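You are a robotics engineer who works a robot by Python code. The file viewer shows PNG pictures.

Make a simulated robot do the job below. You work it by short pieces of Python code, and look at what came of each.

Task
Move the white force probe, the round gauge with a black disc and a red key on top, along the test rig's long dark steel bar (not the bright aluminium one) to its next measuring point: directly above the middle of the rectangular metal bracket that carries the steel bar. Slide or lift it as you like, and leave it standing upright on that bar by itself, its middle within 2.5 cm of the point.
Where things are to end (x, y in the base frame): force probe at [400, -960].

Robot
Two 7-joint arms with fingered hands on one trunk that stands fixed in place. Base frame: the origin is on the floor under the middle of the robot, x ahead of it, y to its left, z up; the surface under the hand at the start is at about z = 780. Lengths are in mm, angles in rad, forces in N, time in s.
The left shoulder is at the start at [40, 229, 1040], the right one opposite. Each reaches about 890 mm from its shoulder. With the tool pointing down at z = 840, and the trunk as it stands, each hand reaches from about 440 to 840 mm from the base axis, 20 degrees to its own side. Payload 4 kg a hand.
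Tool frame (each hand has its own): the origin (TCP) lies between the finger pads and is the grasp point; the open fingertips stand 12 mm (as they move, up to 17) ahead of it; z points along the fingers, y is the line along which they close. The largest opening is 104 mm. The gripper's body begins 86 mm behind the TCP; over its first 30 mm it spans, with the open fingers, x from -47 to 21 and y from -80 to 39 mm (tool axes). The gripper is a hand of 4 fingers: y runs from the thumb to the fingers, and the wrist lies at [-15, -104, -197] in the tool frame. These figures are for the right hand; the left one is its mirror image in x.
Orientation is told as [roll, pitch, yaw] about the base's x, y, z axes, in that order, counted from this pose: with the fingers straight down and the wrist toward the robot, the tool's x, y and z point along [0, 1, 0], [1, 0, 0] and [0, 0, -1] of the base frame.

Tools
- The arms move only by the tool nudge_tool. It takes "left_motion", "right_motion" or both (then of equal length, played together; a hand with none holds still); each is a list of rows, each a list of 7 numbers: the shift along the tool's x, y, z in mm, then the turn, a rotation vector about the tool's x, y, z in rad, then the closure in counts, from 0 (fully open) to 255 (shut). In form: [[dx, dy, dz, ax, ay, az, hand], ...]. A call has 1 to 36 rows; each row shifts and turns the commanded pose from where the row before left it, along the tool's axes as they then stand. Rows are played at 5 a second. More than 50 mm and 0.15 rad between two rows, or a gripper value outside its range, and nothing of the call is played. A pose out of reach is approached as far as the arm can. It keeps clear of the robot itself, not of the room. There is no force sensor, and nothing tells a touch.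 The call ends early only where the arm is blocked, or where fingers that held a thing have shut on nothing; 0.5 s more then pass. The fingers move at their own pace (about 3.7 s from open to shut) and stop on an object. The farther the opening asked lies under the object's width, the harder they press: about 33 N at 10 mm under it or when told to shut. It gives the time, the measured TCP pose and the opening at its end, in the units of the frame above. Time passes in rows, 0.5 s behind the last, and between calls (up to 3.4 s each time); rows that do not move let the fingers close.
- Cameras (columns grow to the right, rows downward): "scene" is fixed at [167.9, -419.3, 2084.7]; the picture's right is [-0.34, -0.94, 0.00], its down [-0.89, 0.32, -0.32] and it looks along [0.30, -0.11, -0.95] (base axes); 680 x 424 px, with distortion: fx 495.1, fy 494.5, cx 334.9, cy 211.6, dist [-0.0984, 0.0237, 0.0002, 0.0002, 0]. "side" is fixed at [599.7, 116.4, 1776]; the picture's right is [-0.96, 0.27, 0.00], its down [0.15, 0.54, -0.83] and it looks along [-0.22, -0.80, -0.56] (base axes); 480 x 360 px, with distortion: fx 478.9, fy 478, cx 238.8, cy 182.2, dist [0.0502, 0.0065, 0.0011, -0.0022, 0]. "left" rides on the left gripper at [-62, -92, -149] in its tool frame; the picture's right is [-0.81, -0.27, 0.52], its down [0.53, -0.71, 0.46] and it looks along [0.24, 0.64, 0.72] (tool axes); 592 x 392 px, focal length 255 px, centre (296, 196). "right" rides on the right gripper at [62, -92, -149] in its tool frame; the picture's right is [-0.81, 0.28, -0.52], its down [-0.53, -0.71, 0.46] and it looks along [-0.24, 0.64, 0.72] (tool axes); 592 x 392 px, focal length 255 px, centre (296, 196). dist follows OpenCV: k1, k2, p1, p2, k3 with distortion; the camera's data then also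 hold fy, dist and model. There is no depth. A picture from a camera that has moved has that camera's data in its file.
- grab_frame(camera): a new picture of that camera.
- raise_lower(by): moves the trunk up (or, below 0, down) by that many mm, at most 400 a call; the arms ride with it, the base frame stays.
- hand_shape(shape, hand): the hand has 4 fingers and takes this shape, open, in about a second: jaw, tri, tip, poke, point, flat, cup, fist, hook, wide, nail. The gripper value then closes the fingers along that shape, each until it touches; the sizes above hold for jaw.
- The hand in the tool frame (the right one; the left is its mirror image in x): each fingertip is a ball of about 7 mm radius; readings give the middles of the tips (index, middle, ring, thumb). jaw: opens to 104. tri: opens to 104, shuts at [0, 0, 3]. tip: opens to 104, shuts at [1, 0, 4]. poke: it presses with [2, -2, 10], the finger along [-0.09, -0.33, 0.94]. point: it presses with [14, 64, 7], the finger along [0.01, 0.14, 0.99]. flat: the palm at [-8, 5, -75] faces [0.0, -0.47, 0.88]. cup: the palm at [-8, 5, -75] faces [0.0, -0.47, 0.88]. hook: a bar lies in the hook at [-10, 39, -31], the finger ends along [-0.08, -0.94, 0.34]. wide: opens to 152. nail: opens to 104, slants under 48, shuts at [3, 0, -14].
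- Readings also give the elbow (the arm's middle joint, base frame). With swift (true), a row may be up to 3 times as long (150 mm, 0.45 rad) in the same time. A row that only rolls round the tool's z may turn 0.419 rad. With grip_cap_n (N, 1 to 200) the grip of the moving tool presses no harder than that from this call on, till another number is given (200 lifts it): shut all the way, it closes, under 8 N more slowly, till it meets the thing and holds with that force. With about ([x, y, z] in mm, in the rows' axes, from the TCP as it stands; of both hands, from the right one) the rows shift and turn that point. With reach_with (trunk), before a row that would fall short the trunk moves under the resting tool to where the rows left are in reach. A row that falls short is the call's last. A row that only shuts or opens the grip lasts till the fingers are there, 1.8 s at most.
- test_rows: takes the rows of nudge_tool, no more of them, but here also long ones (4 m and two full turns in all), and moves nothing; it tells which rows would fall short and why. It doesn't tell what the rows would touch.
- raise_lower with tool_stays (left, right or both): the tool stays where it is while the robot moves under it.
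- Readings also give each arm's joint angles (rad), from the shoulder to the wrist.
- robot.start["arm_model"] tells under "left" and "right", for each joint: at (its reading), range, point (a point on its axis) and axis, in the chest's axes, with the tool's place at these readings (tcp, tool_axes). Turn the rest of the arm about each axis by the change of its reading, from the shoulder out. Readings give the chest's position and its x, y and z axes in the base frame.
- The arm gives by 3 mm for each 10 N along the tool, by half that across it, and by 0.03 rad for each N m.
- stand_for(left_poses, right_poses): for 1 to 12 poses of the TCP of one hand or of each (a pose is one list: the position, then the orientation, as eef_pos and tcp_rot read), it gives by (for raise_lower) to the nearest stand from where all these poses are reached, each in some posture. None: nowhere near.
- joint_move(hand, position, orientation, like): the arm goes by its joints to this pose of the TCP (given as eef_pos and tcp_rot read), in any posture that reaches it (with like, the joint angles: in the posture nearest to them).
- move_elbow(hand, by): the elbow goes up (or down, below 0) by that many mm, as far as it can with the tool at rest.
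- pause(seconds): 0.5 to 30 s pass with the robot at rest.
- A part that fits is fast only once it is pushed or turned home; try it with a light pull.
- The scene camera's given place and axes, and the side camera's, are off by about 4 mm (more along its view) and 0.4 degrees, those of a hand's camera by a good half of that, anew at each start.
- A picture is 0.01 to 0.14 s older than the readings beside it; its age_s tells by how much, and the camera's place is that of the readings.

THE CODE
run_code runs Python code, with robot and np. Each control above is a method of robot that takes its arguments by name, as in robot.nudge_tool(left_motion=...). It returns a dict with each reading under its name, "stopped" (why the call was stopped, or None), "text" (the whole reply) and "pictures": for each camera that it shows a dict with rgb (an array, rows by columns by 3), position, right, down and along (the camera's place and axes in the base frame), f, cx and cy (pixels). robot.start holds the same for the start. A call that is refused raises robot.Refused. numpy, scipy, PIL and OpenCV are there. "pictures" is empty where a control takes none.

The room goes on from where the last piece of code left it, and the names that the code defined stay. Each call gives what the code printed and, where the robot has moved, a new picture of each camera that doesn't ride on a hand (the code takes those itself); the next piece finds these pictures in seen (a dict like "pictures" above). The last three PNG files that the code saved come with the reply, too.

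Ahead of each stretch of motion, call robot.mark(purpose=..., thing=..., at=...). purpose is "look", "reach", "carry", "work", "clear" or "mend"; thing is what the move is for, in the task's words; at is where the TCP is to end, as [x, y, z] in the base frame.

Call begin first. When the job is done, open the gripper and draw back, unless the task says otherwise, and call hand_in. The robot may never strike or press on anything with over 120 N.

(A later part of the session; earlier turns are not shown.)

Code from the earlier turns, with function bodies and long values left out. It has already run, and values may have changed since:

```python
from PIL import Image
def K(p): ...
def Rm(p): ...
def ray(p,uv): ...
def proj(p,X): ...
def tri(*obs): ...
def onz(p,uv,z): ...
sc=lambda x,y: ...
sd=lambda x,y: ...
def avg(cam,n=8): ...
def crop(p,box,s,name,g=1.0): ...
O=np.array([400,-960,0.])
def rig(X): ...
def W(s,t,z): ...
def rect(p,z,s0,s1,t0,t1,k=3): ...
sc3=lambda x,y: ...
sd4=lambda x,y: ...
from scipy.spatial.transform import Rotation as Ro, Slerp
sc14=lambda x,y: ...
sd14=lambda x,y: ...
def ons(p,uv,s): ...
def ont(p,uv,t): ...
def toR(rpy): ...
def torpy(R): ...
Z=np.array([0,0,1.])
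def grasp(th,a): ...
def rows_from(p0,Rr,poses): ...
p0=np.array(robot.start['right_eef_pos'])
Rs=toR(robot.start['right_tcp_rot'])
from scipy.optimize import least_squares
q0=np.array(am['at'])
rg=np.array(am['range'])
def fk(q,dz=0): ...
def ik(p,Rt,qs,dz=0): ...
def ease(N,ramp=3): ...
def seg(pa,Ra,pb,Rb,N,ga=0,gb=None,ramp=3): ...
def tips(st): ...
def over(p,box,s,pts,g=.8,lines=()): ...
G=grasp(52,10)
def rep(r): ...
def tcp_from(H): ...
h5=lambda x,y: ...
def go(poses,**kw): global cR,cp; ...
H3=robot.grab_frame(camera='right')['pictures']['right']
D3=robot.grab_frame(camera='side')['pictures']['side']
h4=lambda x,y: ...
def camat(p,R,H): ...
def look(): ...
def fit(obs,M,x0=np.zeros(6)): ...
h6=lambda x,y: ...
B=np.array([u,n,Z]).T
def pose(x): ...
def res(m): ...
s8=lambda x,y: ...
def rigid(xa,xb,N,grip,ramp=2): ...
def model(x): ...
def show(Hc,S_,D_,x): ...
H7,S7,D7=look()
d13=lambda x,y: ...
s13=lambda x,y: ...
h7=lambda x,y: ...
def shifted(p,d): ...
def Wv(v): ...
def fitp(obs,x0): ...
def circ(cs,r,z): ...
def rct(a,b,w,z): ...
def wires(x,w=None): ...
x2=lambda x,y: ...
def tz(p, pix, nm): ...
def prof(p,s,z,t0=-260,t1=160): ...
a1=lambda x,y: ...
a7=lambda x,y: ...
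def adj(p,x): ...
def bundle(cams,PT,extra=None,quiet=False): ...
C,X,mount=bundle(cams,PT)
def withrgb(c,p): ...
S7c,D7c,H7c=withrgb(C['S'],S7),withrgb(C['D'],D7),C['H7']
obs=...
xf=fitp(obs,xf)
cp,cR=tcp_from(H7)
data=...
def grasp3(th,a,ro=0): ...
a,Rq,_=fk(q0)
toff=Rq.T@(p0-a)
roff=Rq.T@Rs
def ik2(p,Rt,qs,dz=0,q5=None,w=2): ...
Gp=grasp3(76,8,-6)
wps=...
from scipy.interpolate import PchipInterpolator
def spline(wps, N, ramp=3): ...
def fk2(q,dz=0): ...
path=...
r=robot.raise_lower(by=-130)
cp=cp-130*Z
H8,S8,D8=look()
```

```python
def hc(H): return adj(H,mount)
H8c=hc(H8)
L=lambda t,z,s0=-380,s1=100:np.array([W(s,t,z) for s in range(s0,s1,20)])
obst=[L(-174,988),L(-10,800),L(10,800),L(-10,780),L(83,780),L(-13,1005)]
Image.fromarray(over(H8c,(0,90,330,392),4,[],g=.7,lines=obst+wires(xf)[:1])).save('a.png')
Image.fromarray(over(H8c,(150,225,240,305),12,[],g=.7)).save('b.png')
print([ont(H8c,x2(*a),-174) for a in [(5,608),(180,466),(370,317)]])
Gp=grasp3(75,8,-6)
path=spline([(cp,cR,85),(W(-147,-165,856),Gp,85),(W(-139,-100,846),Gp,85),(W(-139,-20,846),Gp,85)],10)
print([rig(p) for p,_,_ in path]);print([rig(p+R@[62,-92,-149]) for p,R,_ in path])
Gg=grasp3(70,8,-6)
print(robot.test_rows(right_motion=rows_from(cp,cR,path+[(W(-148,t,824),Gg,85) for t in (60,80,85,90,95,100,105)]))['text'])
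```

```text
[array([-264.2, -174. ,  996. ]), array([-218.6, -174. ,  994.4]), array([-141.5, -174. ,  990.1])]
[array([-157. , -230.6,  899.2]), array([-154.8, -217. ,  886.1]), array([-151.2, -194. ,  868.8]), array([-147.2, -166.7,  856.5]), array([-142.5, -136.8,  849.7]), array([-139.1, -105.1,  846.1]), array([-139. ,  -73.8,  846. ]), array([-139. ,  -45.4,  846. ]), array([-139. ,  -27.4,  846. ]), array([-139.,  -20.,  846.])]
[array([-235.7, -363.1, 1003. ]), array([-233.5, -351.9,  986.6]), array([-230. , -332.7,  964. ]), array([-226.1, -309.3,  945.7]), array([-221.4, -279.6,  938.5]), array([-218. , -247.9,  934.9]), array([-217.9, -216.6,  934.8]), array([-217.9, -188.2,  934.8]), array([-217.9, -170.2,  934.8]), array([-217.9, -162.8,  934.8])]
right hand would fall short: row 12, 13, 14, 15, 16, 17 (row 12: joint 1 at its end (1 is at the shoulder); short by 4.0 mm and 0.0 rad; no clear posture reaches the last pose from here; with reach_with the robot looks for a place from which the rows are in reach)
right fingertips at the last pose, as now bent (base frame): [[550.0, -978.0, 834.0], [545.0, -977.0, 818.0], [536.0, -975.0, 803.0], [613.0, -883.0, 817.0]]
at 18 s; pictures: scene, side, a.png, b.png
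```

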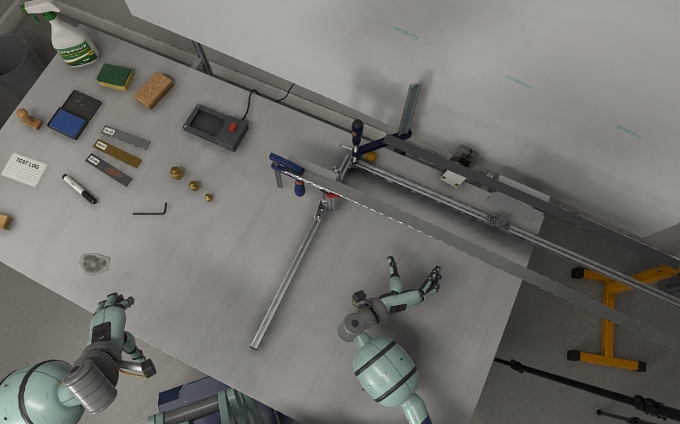

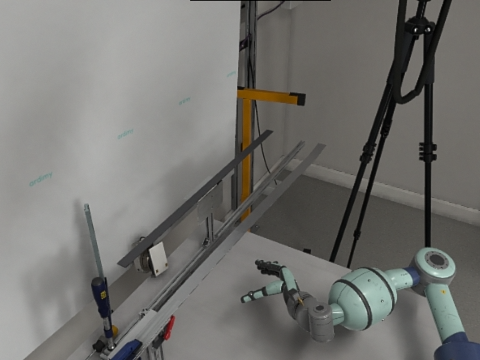

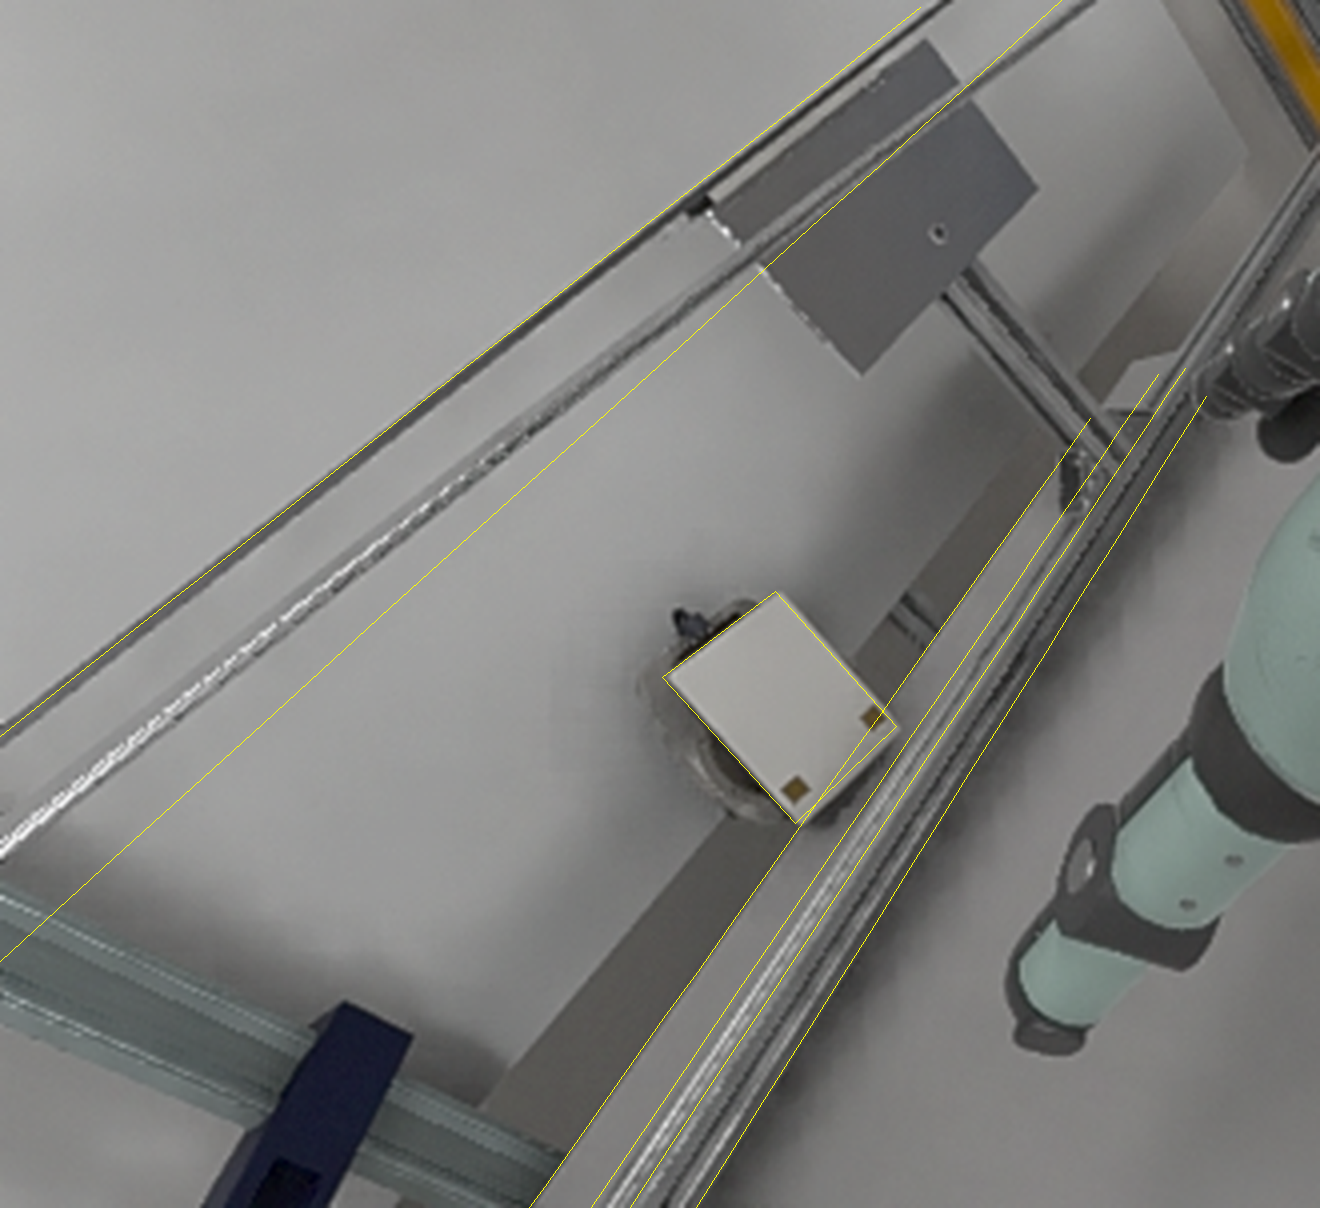

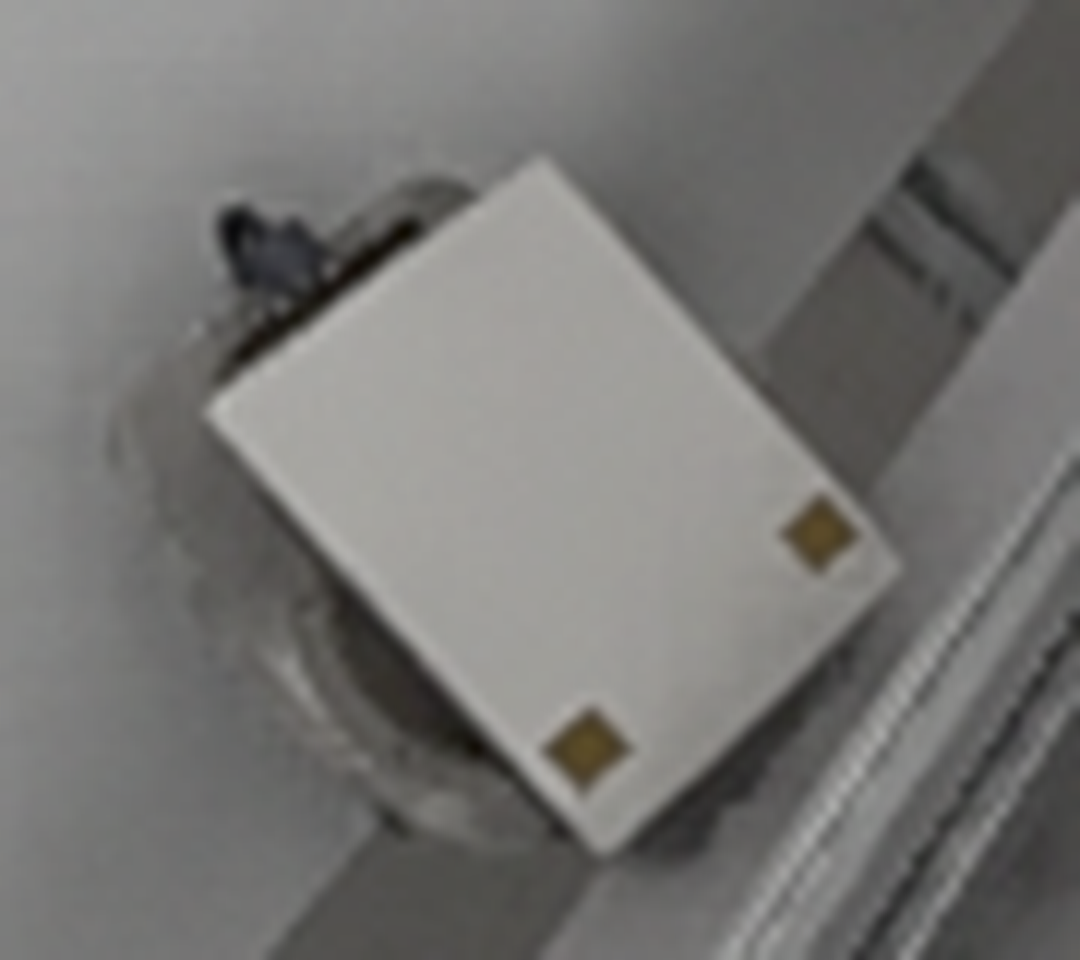

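```python
for ro1,th1,ro2 in [(0,72,0),(0,72,-5),(5,72,0),(8,72,0),(8,72,5),(12,72,0),(12,72,-5),(12,72,10)]:
    Gp=grasp3(th1,8,ro1);Gq=grasp3(74,8,ro2);Gg=grasp3(70,8,ro2)
    path=spline([(cp,cR,85),(W(-147,-165,868),Gp,85),(W(-139,-100,852),Gp,85),(W(-139,-20,846),Gq,85)],10)
    t=robot.test_rows(right_motion=rows_from(cp,cR,path+[(W(-142,20,844),Gq,85)]+[(W(-148,t,826),Gg,85) for t in (60,80,85,90,95,100,105)]))['text']
    print(ro1,th1,ro2,t[:190],[rig(p+R@[62,-92,-149])[1:] for p,R,_ in path[-4:]])
```

```text
0 72 0 right hand would fall short: row 13, 14, 15, 16, 17, 18 (row 13: joint 1 at its end (1 is at the shoulder); short by 4.0 mm and 0.0 rad; no clear posture reaches the last pose from here; wit [array([-208.1,  952.5]), array([-181.6,  948.8]), array([-164.7,  947.1]), array([-157.7,  946.7])]
0 72 -5 right hand would fall short: row 13, 14, 15, 16, 17, 18 (row 13: joint 1 at its end (1 is at the shoulder); short by 3.0 mm and 0.0 rad; no clear posture reaches the last pose from here; wit [array([-209.1,  949.8]), array([-183.6,  943.3]), array([-167.4,  939.9]), array([-160.7,  938.7])]
5 72 0 right hand would fall short: row 13, 14, 15, 16, 17, 18 (row 13: joint 1 at its end (1 is at the shoulder); short by 4.0 mm and 0.0 rad; no clear posture reaches the last pose from here; wit [array([-206. ,  957.4]), array([-180.6,  951.1]), array([-164.4,  947.8]), array([-157.7,  946.7])]
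8 72 0 right hand would fall short: row 13, 14, 15, 16, 17, 18 (row 13: joint 1 at its end (1 is at the shoulder); short by 4.0 mm and 0.0 rad; no clear posture reaches the last pose from here; wit [array([-204.8,  960.2]), array([-180. ,  952.5]), array([-164.3,  948.2]), array([-157.7,  946.7])]
8 72 5 right hand would fall short: row 16, 17, 18 (row 16: the arm is stretched; short by 4.0 mm and 0.0 rad; no clear posture reaches the last pose from here; with reach_with the robot looks for  [array([-203.8,  962.7]), array([-178. ,  957.5]), array([-161.6,  955. ]), array([-154.8,  954.1])]
12 72 0 right hand would fall short: row 13, 14, 15, 16, 17, 18 (row 13: joint 1 at its end (1 is at the shoulder); short by 4.0 mm and 0.0 rad; no clear posture reaches the last pose from here; wit [array([-203.2,  963.9]), array([-179.3,  954.3]), array([-164. ,  948.8]), array([-157.7,  946.7])]
12 72 -5 right hand would fall short: row 13, 14, 15, 16, 17, 18 (row 13: joint 1 at its end (1 is at the shoulder); short by 3.0 mm and 0.0 rad; no clear posture reaches the last pose from here; wit [array([-204.2,  961.5]), array([-181.4,  949.1]), array([-166.7,  941.7]), array([-160.7,  938.7])]
12 72 10 right hand would fall short: row 16, 17, 18 (row 16: the arm is stretched; short by 7.0 mm and 0.0 rad; no clear posture reaches the last pose from here; with reach_with the robot looks for  [array([-201.2,  968.6]), array([-175.3,  964. ]), array([-158.8,  961.8]), array([-151.9,  961.1])]
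at 18 s; pictures: scene, side
```

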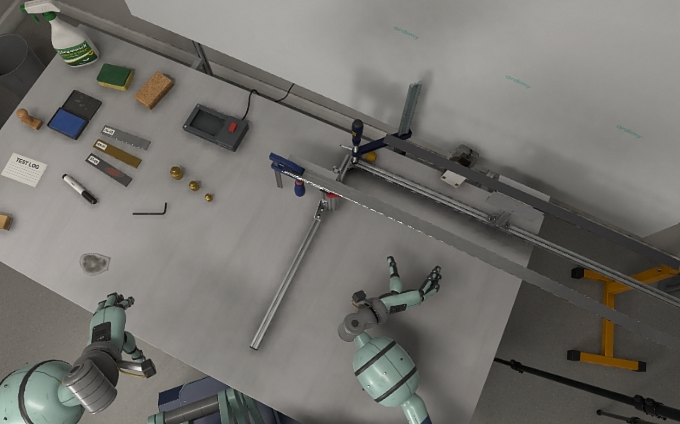

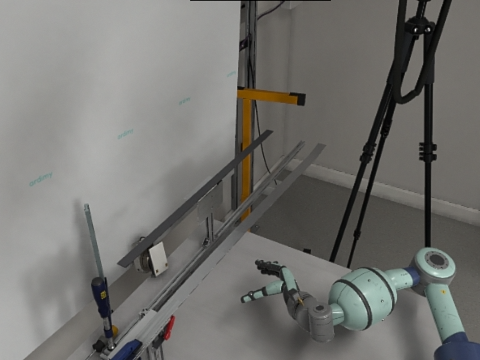

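```python
for dz,ro1,ro2 in [(35,0,0),(35,0,-5),(35,3,-5),(35,-3,-5),(35,5,-5),(20,3,-5)]:
    Gp=grasp3(73,8,ro1);Gg=grasp3(70,8,ro2)
    path=spline([(cp,cR,85),(W(-147,-165,850+dz),Gp,85),(W(-139,-100,846+dz),Gp,85),(W(-139,-20,846+dz),Gp,85)],10)
    t=robot.test_rows(right_motion=rows_from(cp,cR,path+[(W(-142,20,844+dz),Gp,85)]+[(W(-148,t,824+dz),Gg,85) for t in (60,80,85,90,95,100,105)]))['text']
    print(dz,ro1,ro2,t[:190],[rig(p+R@[62,-92,-149])[1:] for p,R,_ in path[-2:]])
```

```text
35 0 0 right hand would fall short: row 15, 16, 17, 18 (row 15: joint 1 at its end (1 is at the shoulder); short by 6.0 mm and 0.0 rad; no clear posture reaches the last pose from here; with reach_ [array([-162.9,  983.9]), array([-156. ,  983.9])]
35 0 -5 right hand would fall short: row 15, 16, 17, 18 (row 15: joint 1 at its end (1 is at the shoulder); short by 5.0 mm and 0.0 rad; no clear posture reaches the last pose from here; with reach_ [array([-162.9,  983.9]), array([-156. ,  983.9])]
35 3 -5 right hand would fall short: row 17, 18 (row 17: the arm is stretched; short by 3.0 mm and 0.0 rad; no clear posture reaches the last pose from here; with reach_with the robot looks for a pl [array([-161.1,  988.4]), array([-154.1,  988.4])]
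35 -3 -5 right hand would fall short: row 15, 16, 17, 18 (row 15: joint 1 at its end (1 is at the shoulder); short by 5.0 mm and 0.0 rad; no clear posture reaches the last pose from here; with reach_ [array([-164.8,  979.2]), array([-157.8,  979.2])]
35 5 -5 right hand would fall short: row 18 (row 18: the arm is stretched; short by 8.0 mm and 0.0 rad; no clear posture reaches the last pose from here; with reach_with the robot looks for a place  [array([-159.9,  991.3]), array([-152.9,  991.3])]
20 3 -5 right hand would fall short: row 17, 18 (row 17: the arm is stretched; short by 3.0 mm and 0.0 rad; no clear posture reaches the last pose from here; with reach_with the robot looks for a pl [array([-161.3,  973.4]), array([-154.1,  973.4])]
at 18 s; pictures: scene, side
```

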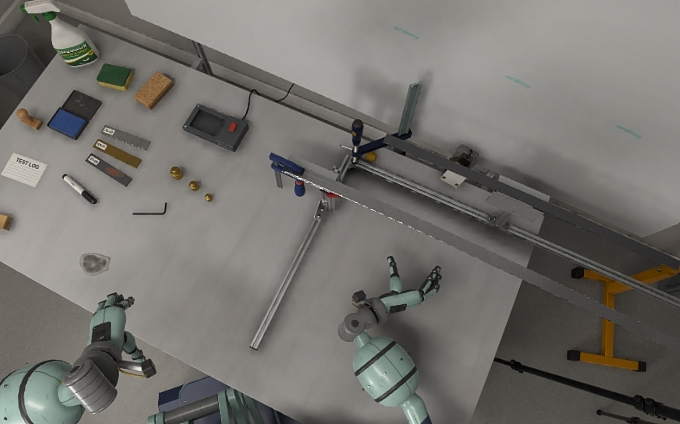

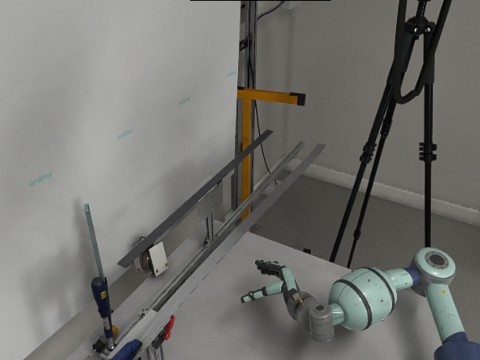

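```python
for ro1,ro2,th in [(8,0,76),(10,0,76),(10,3,76),(12,0,78),(12,3,78),(10,5,78)]:
    Gp=grasp3(th,8,ro1);Gq=grasp3(76,8,ro2);Gg=grasp3(70,8,-5)
    path=spline([(cp,cR,85),(W(-162,-165,858),Gp,85),(W(-162,-75,842),Gp,85),(W(-141,-10,846),Gq,85)],11)
    t=robot.test_rows(right_motion=rows_from(cp,cR,path+[(W(-142,25,845),Gq,85)]+[(W(-148,t,825),Gg,85) for t in (60,80,85,90,95,100,105)]))['text']
    print(ro1,ro2,th,t[:130],[tuple(rig(p+R@[62,-92,-149])[1:].round().tolist()) for p,R,_ in path[-5:]])
```

```text
8 0 76 right hand would fall short: row 15, 16, 17, 18, 19 (row 15: joint 1 at its end (1 is at the shoulder); short by 5.0 mm and 0.0 ra [(-222.0, 950.0), (-195.0, 947.0), (-172.0, 944.0), (-157.0, 942.0), (-151.0, 942.0)]
10 0 76 right hand would fall short: row 15, 16, 17, 18, 19 (row 15: joint 1 at its end (1 is at the shoulder); short by 5.0 mm and 0.0 ra [(-221.0, 953.0), (-194.0, 949.0), (-171.0, 945.0), (-157.0, 943.0), (-151.0, 942.0)]
10 3 76 right hand would fall short: row 14, 15, 16, 17, 18, 19 (row 14: joint 1 at its end (1 is at the shoulder); short by 3.0 mm and 0. [(-221.0, 953.0), (-194.0, 950.0), (-170.0, 948.0), (-156.0, 947.0), (-150.0, 947.0)]
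12 0 78 right hand would fall short: row 15, 16, 17, 18, 19 (row 15: joint 1 at its end (1 is at the shoulder); short by 5.0 mm and 0.0 ra [(-224.0, 951.0), (-196.0, 948.0), (-172.0, 944.0), (-157.0, 943.0), (-151.0, 942.0)]
12 3 78 right hand would fall short: row 14, 15, 16, 17, 18, 19 (row 14: joint 1 at its end (1 is at the shoulder); short by 4.0 mm and 0. [(-224.0, 951.0), (-196.0, 949.0), (-171.0, 947.0), (-156.0, 947.0), (-150.0, 947.0)]
10 5 78 right hand would fall short: row 14, 15, 16, 17, 18, 19 (row 14: joint 1 at its end (1 is at the shoulder); short by 4.0 mm and 0. [(-225.0, 949.0), (-196.0, 948.0), (-171.0, 948.0), (-155.0, 949.0), (-148.0, 950.0)]
at 18 s; pictures: scene, side
```

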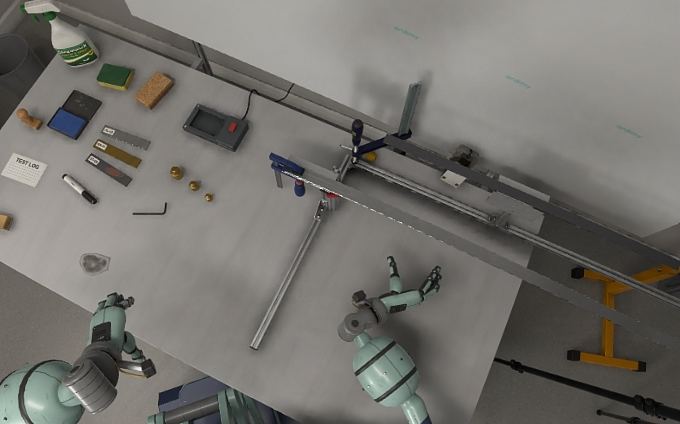

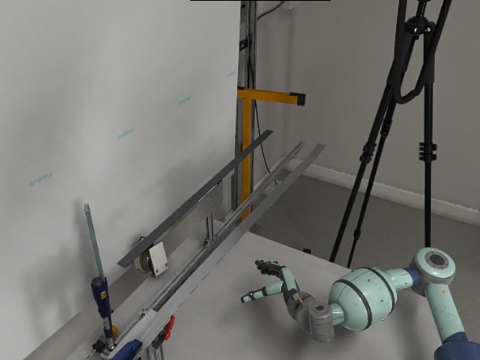

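```python
def q5need(p,Rt,dz):
    qs=np.array([1.4,1.5,-1,1.5,-2.7,1.5,-.7])
    def f(q):
        a,Bq,pts=fk2(q,dz);return np.r_[a-p,300*Ro.from_matrix(Rt.T@Bq).as_rotvec(),.05*(q-qs),pts[3][2]-pts[1][2]]
    s=least_squares(f,qs);return s.x
print(q5need(W(-178,-88,1131),G,0),q5need(W(-186,-20,1073),toR([1.073, -0.062, -2.188]),0))
for dz in (-130,-165,-190):
  for th,ro in [(70,-5),(70,0),(70,5),(76,0),(76,5),(76,10)]:
    print(dz,th,ro,[q5need(W(-145,t,z),grasp3(th,8,ro),dz)[[1,4]].round(2).tolist() for t,z in [(-160,855),(-100,846),(-60,846),(-20,846),(25,845),(60,825),(88,825)]])
```

```text
[ 1.29  1.35 -0.55  1.46 -2.82  1.77 -1.17] [ 1.37  1.4  -0.98  1.34 -2.83  1.43 -0.83]
-130 70 -5 [[1.88, -2.92], [1.76, -2.93], [1.67, -2.92], [1.57, -2.91], [1.44, -2.88], [1.31, -2.84], [1.17, -2.74]]
-130 70 0 [[1.87, -2.86], [1.75, -2.86], [1.66, -2.86], [1.56, -2.85], [1.43, -2.83], [1.3, -2.78], [1.16, -2.68]]
-130 70 5 [[1.86, -2.8], [1.74, -2.8], [1.65, -2.8], [1.55, -2.79], [1.42, -2.77], [1.29, -2.72], [1.14, -2.62]]
-130 76 0 [[1.88, -2.97], [1.75, -2.97], [1.67, -2.96], [1.58, -2.95], [1.44, -2.92], [1.31, -2.88], [1.17, -2.77]]
-130 76 5 [[1.87, -2.91], [1.75, -2.91], [1.66, -2.9], [1.56, -2.89], [1.44, -2.86], [1.31, -2.81], [1.16, -2.7]]
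-130 76 10 [[1.87, -2.84], [1.74, -2.84], [1.66, -2.84], [1.56, -2.82], [1.43, -2.8], [1.3, -2.75], [1.15, -2.64]]
-165 70 -5 [[1.87, -2.87], [1.75, -2.89], [1.67, -2.89], [1.56, -2.89], [1.44, -2.88], [1.32, -2.86], [1.19, -2.83]]
-165 70 0 [[1.86, -2.81], [1.74, -2.83], [1.65, -2.83], [1.55, -2.83], [1.43, -2.83], [1.31, -2.81], [1.16, -2.79]]
-165 70 5 [[1.85, -2.75], [1.73, -2.77], [1.64, -2.78], [1.54, -2.78], [1.41, -2.78], [1.29, -2.76], [1.14, -2.76]]
-165 76 0 [[1.88, -2.92], [1.76, -2.93], [1.67, -2.93], [1.57, -2.93], [1.45, -2.92], [1.33, -2.9], [1.19, -2.85]]
-165 76 5 [[1.87, -2.85], [1.75, -2.87], [1.66, -2.87], [1.56, -2.87], [1.44, -2.86], [1.32, -2.84], [1.18, -2.8]]
-165 76 10 [[1.86, -2.79], [1.74, -2.81], [1.65, -2.81], [1.55, -2.81], [1.43, -2.81], [1.31, -2.78], [1.17, -2.75]]
-190 70 -5 [[1.86, -2.84], [1.75, -2.86], [1.66, -2.87], [1.55, -2.88], [1.43, -2.89], [1.32, -2.88], [1.18, -2.89]]
-190 70 0 [[1.85, -2.78], [1.73, -2.81], [1.64, -2.82], [1.54, -2.83], [1.41, -2.84], [1.3, -2.84], [1.15, -2.87]]
-190 70 5 [[1.83, -2.73], [1.72, -2.76], [1.63, -2.77], [1.52, -2.78], [1.39, -2.8], [1.28, -2.8], [1.11, -2.88]]
-190 76 0 [[1.87, -2.88], [1.75, -2.91], [1.66, -2.91], [1.56, -2.91], [1.44, -2.92], [1.32, -2.91], [1.19, -2.9]]
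-190 76 5 [[1.86, -2.82], [1.74, -2.85], [1.65, -2.85], [1.55, -2.86], [1.43, -2.87], [1.31, -2.86], [1.17, -2.86]]
-190 76 10 [[1.85, -2.76], [1.73, -2.79], [1.64, -2.8], [1.54, -2.81], [1.41, -2.82], [1.3, -2.81], [1.15, -2.83]]
at 18 s; pictures: none, as the robot has not moved
```

```python
S8c,D8c=withrgb(C['S'],S8),withrgb(C['D'],D8)
Mx=Rm(H8);c0=H8['position']
def box(c,Mx,lo,hi):
    out=[]
    for ax in range(3):
        o=[i for i in range(3) if i!=ax]
        for a in (lo,hi):
            for b in (lo,hi):
                p=np.zeros((2,3));p[:,ax]=lo[ax],hi[ax];p[:,o[0]]=a[o[0]];p[:,o[1]]=b[o[1]];out.append(c+p@Mx)
    return out
bx=box(c0,Mx,(-13,-13,-20),(13,13,2))
Image.fromarray(over(S8c,(325,245,455,350),9,[cp+cR@[-15,-104,-197]],lines=bx)).save('a.png')
Image.fromarray(over(D8c,(230,250,350,350),9,[cp+cR@[-15,-104,-197]],lines=bx)).save('b.png')
Image.fromarray(over(withrgb(C['D'],D3),(150,160,230,240),10,[],lines=box(H3['position'],Rm(H3),(-13,-13,-20),(13,13,2)))).save('c.png')
camc=(np.vstack(bx)-cp)@cR
for th,ro in [(74,5),(72,4),(70,3),(72,6)]: print(th,ro,(camc@grasp3(th,8,ro).T@B).min(0),(camc@grasp3(th,8,ro).T@B).max(0))
```

```text
74 5 [ -93.04 -161.35   91.33] [ -52.86 -122.97  134.1 ]
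72 4 [ -94.91 -157.84   94.25] [ -54.43 -119.86  137.09]
70 3 [ -96.76 -154.27   97.07] [ -56.   -116.74  139.91]
72 6 [ -92.3  -156.58   97.32] [ -52.32 -118.46  140.13]
at 18 s; pictures: a.png, b.png, c.png
```

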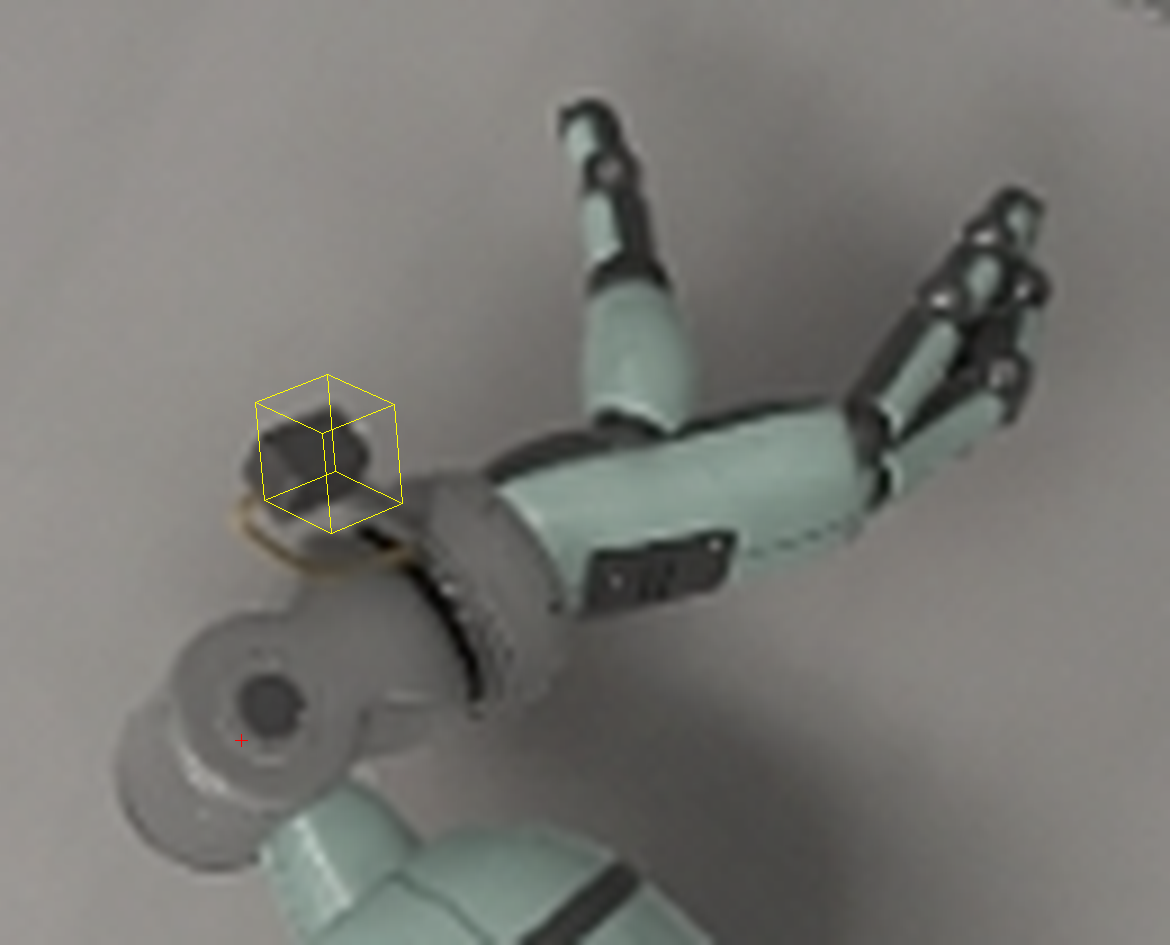

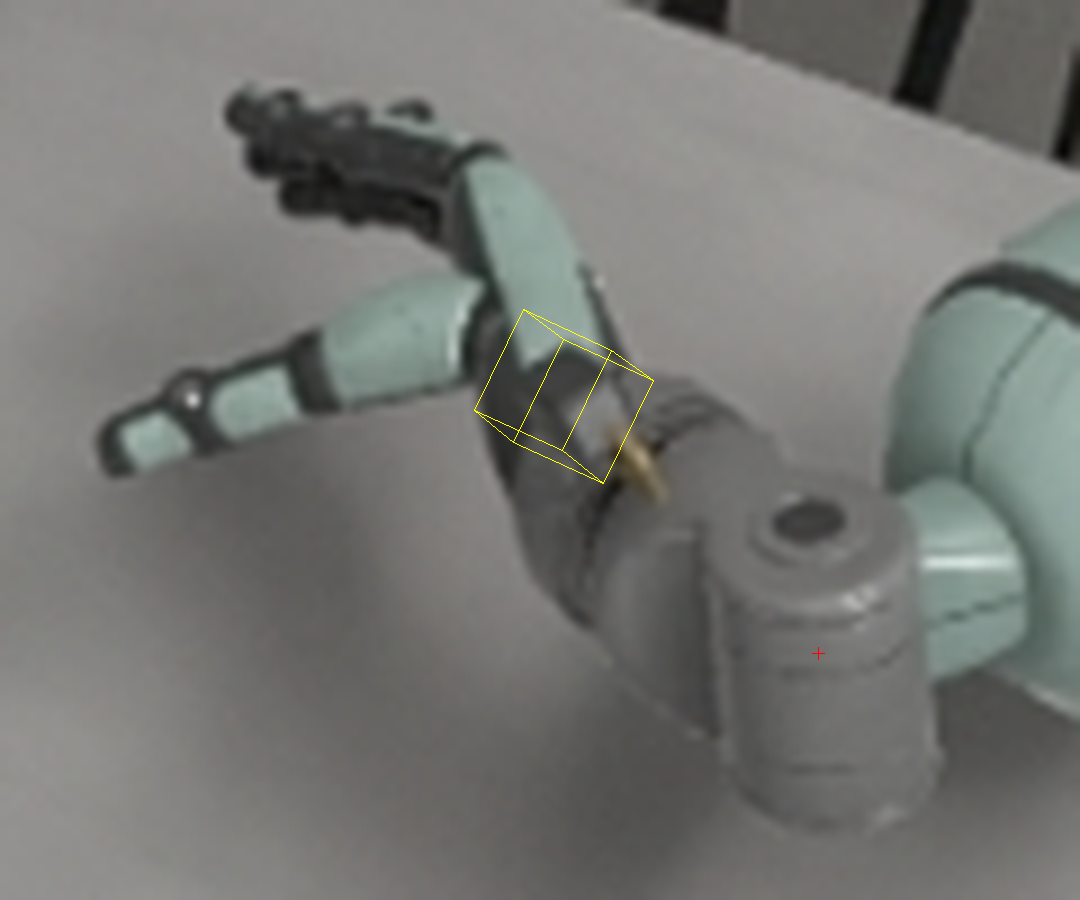

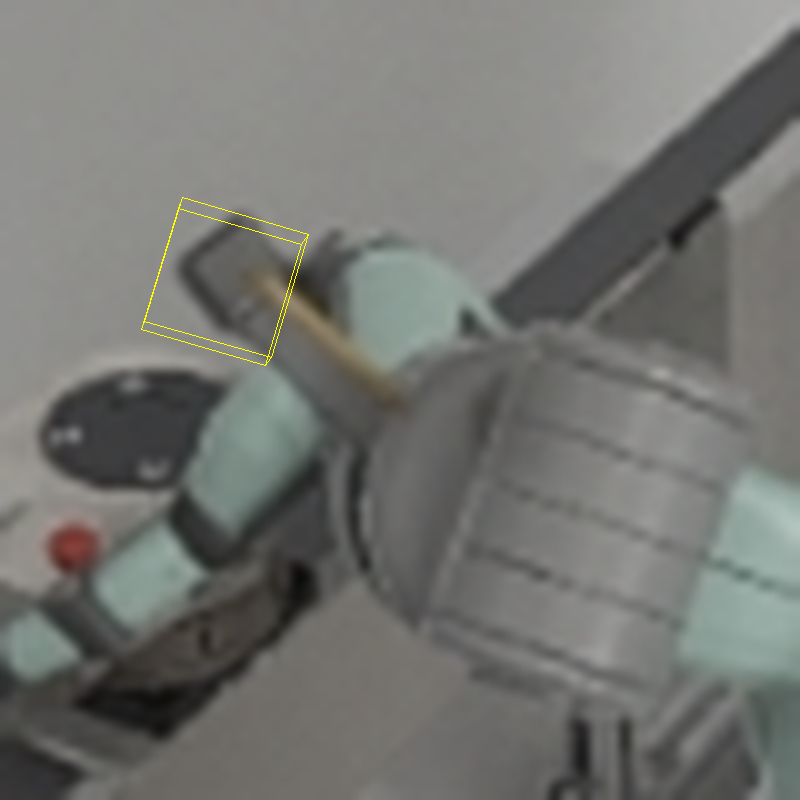

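```python
def camclear(path):
    out=[]
    for p,R,_ in path:
        X=(p+camc@R.T-O)@B
        if X[:,1].max()>-190 and X[:,1].min()<-130: out.append(round(992-X[:,2].max()))
    return out
Gp=grasp3(72,8,7);Gq=grasp3(73.5,8,6);Gg=grasp3(70,8,-5)
path=spline([(cp,cR,85),(W(-147,-165,862),Gp,85),(W(-139,-90,843),Gq,85),(W(-139,-28,843),Gq,85)],10)
print(camclear(path))
t=robot.test_rows(right_motion=rows_from(cp,cR,path+[(W(-140,0,846),Gq,85),(W(-142,25,845),grasp3(72,8,2),85)]+[(W(-148,t,825),Gg,85) for t in (60,80,85,90,95)]))['text'];print(t)
assert 'joint 1' not in t and min(camclear(path))>=10
r=go(path);print(r['right_elbow'])
H9,S9,D9=look();H9c=hc(H9)
Image.fromarray(over(H9c,(0,0,592,392),2,[],g=.7,lines=wires(xf)[:1])).save('a.png')
a=proj(H9c,Wv(xf[:3]))[0].round().astype(int);print(a)
Image.fromarray(over(H9c,(a[0]-90,a[1]-80,a[0]+70,a[1]+80),7,[],g=.7)).save('b.png')
```

```text
[12, 12, 12]
every row is in reach
right fingertips at the last pose, as now bent (base frame): [[543.0, -971.0, 834.0], [538.0, -970.0, 818.0], [529.0, -967.0, 803.0], [606.0, -876.0, 819.0]]
tcp [-139.6  -27.7  843.4] cmd [-139.  -28.  843.] roterr [-0.11 -0.11  0.01] w 98.4 None
[array([-82.7, -16.8, 842.7]), array([-83.5, -20.7, 826.3]), array([-83.7, -28.7, 810.7]), array([-196.7,  -31.7,  848.4])]
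[1.223, 1.578, -1.257, 1.454, -2.841, 1.199, -0.161] [[6.2, 57.5, 3.0], [-10.7, 57.9, 4.0], [-27.9, 58.4, 0.8], [-0.1, -57.4, 2.4]] [12.1, 0.1, 908.7] 20.9
[69.4, -571.9, 911.8]
tcp by cam [-139.4  -27.   840.8]
[233 266]
at 21 s; pictures: scene, side, a.png, b.png
```

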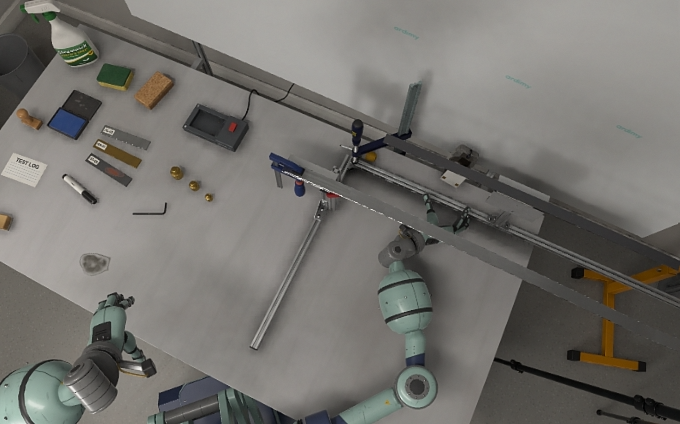

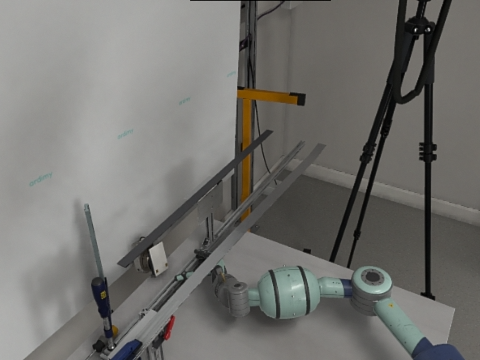

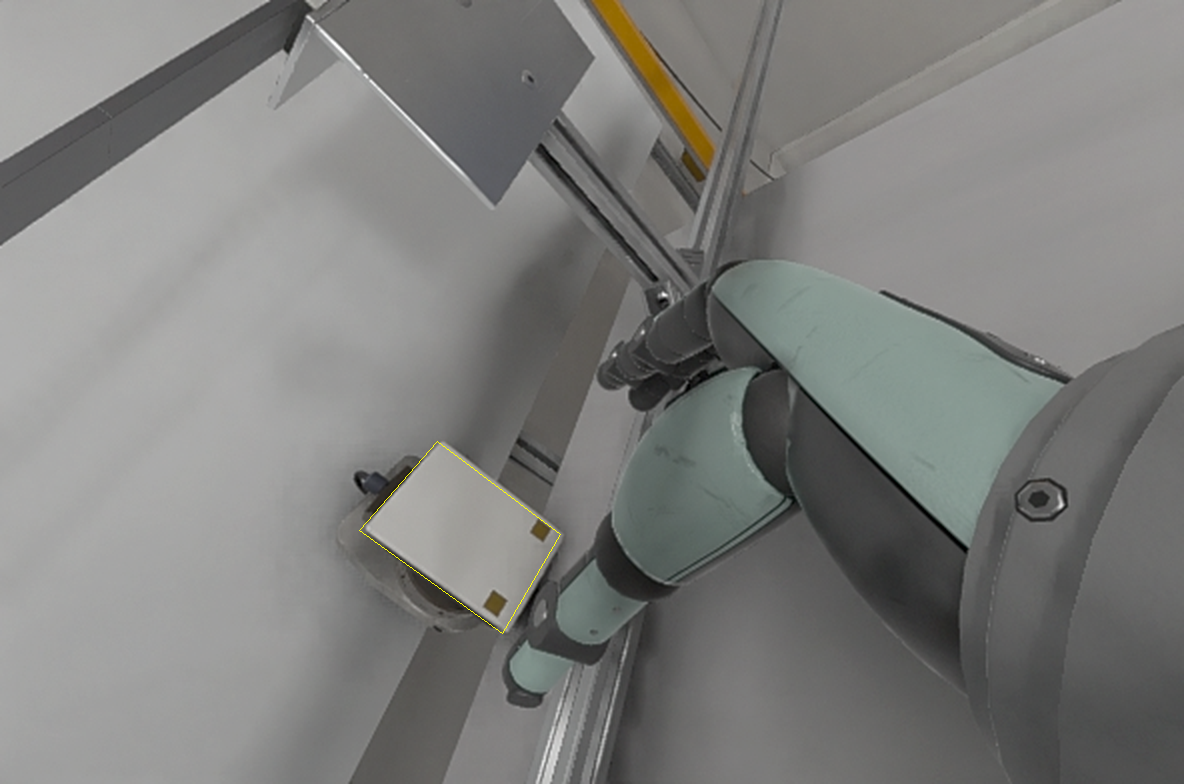

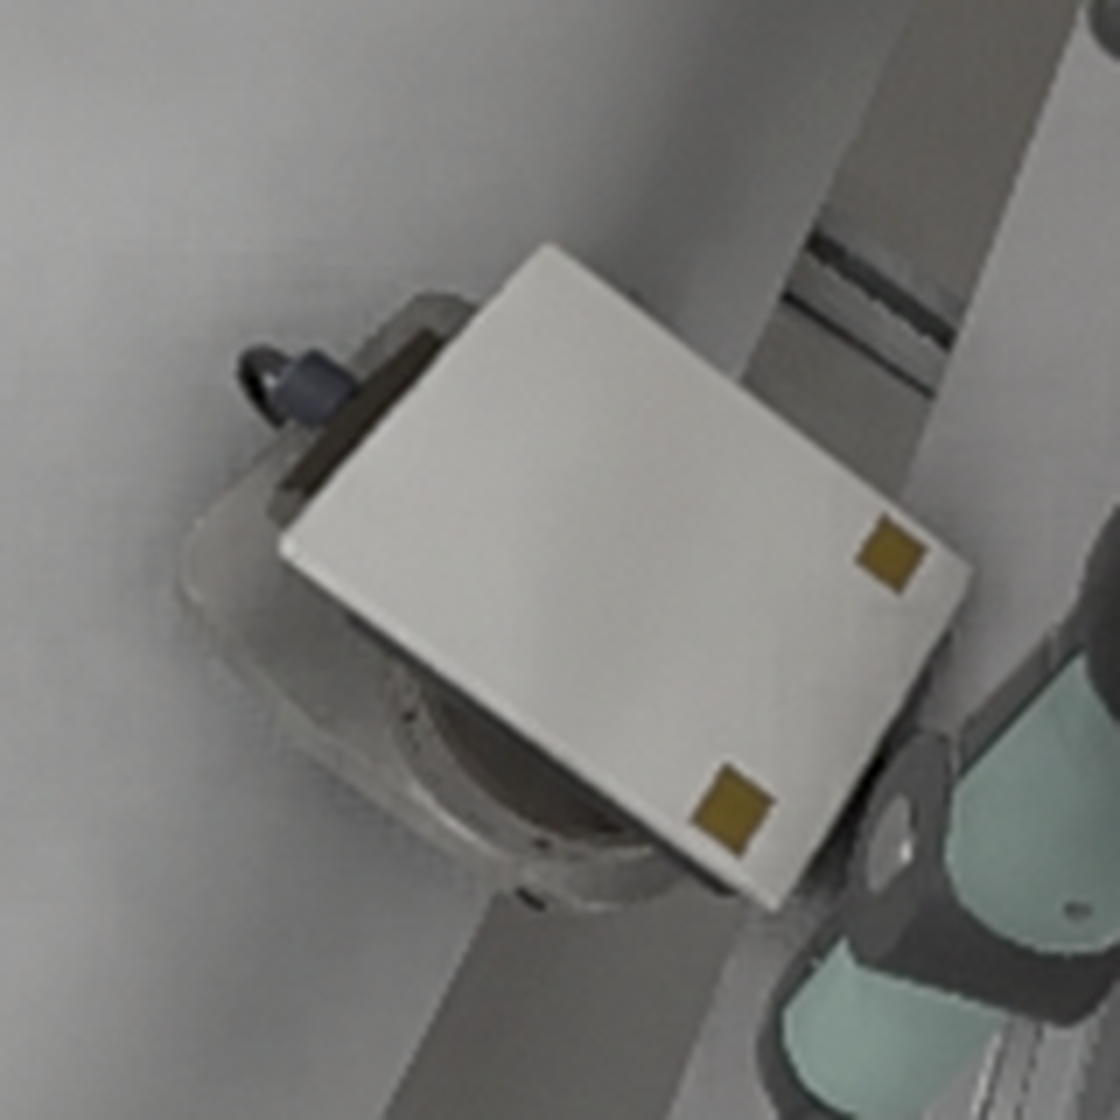

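```python
h9=lambda x,y:(143+(x+.5)/7-.5,186+(y+.5)/7-.5)
h8=lambda x,y:(150+(x+.5)/12-.5,225+(y+.5)/12-.5)
BLm,BRm,TLm,TRm=(40.5,27.5,0),(40.5,-27.5,0),(-39.5,27.5,0),(-39.5,-27.5,0)
obs2=obs+[(BLm,H9c,h9(772,911),1),(BRm,H9c,h9(973,570),1),(TLm,H9c,h9(283,546),1),(TRm,H9c,h9(551,243),1),
(BLm,H8c,h8(606,857),1),(BRm,H8c,h8(903,567),1),(TLm,H8c,h8(209,411),1),(TRm,H8c,h8(542,155),1)]
xf=fitp(obs2,xf)
Rf=Ro.from_rotvec(xf[3:]).as_matrix()
def tom(Xw,x=None):
    x=xf if x is None else x
    return ((Xw-O)@B-x[:3])@Ro.from_rotvec(x[3:]).as_matrix()
print('brass',tom(tri((H9c,h9(733,810)),(H7c,h7(766,533)),(D7c,d13(611,664)))[0]),tom(tri((H9c,h9(892,554)),(H7c,h7(847,365)),(D7c,d13(733,582)))[0]))
print('block',tom(tri((H9c,h9(432,328)),(S8c,s13(660,485)))[0]),tom(tri((H9c,h9(280,488)),(S8c,s13(548,422)))[0]))
wire2=[rct(-39.5,40.5,27.5,0),rct(-27,38,25,7),circ(3,22,18),circ(3,30,27),circ(3,30,42),circ(3,33,45)]
x00=np.r_[-188.5,-2.2,1005,0,0,0]
H1a=C['H1']
Image.fromarray(np.hstack([over(H7c,(290,300,370,370),10,[],g=.55),over(H7c,(290,300,370,370),10,[],g=.55,lines=wires(xf,wire2))])).save('a.png')
Image.fromarray(np.vstack([np.hstack([over(D8c,(125,230,175,282),14,[],g=.55),over(D8c,(125,230,175,282),14,[],g=.55,lines=wires(xf,wire2))]),np.hstack([over(H9c,(165,245,265,325),7,[],g=.55),over(H9c,(165,245,265,325),7,[],g=.55,lines=wires(xf,wire2))])])).save('b.png')
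Image.fromarray(np.hstack([over(H1a,(225,255,305,355),10,[],g=.55),over(H1a,(225,255,305,355),10,[],g=.55,lines=wires(x00,wire2))])).save('c.png')
```

```text
foot [-144.98   66.99  826.02] 
axes (cols)
 [[-0.22 -0.97 -0.04]
 [-0.34  0.04  0.94]
 [-0.91  0.23 -0.34]] 
res [-0.23 -0.34  0.16  0.25  1.03  0.45 -0.07  0.59  0.08 -0.65  0.24  0.11 -0.33  0.04 -0.19 -0.39 -0.05  0.24 -0.22  0.68 -0.29 -0.17 -0.18  0.03 -0.31  0.41
 -0.04  0.09 -0.31 -0.45  0.13 -0.07  0.26  0.01  0.4   0.19]
brass [28.14 20.62 -0.51] [ 28.31 -21.88   0.6 ]
block [-46.08 -13.88  26.23] [-46.84  15.92  24.73]
at 21 s; pictures: a.png, b.png, c.png
```

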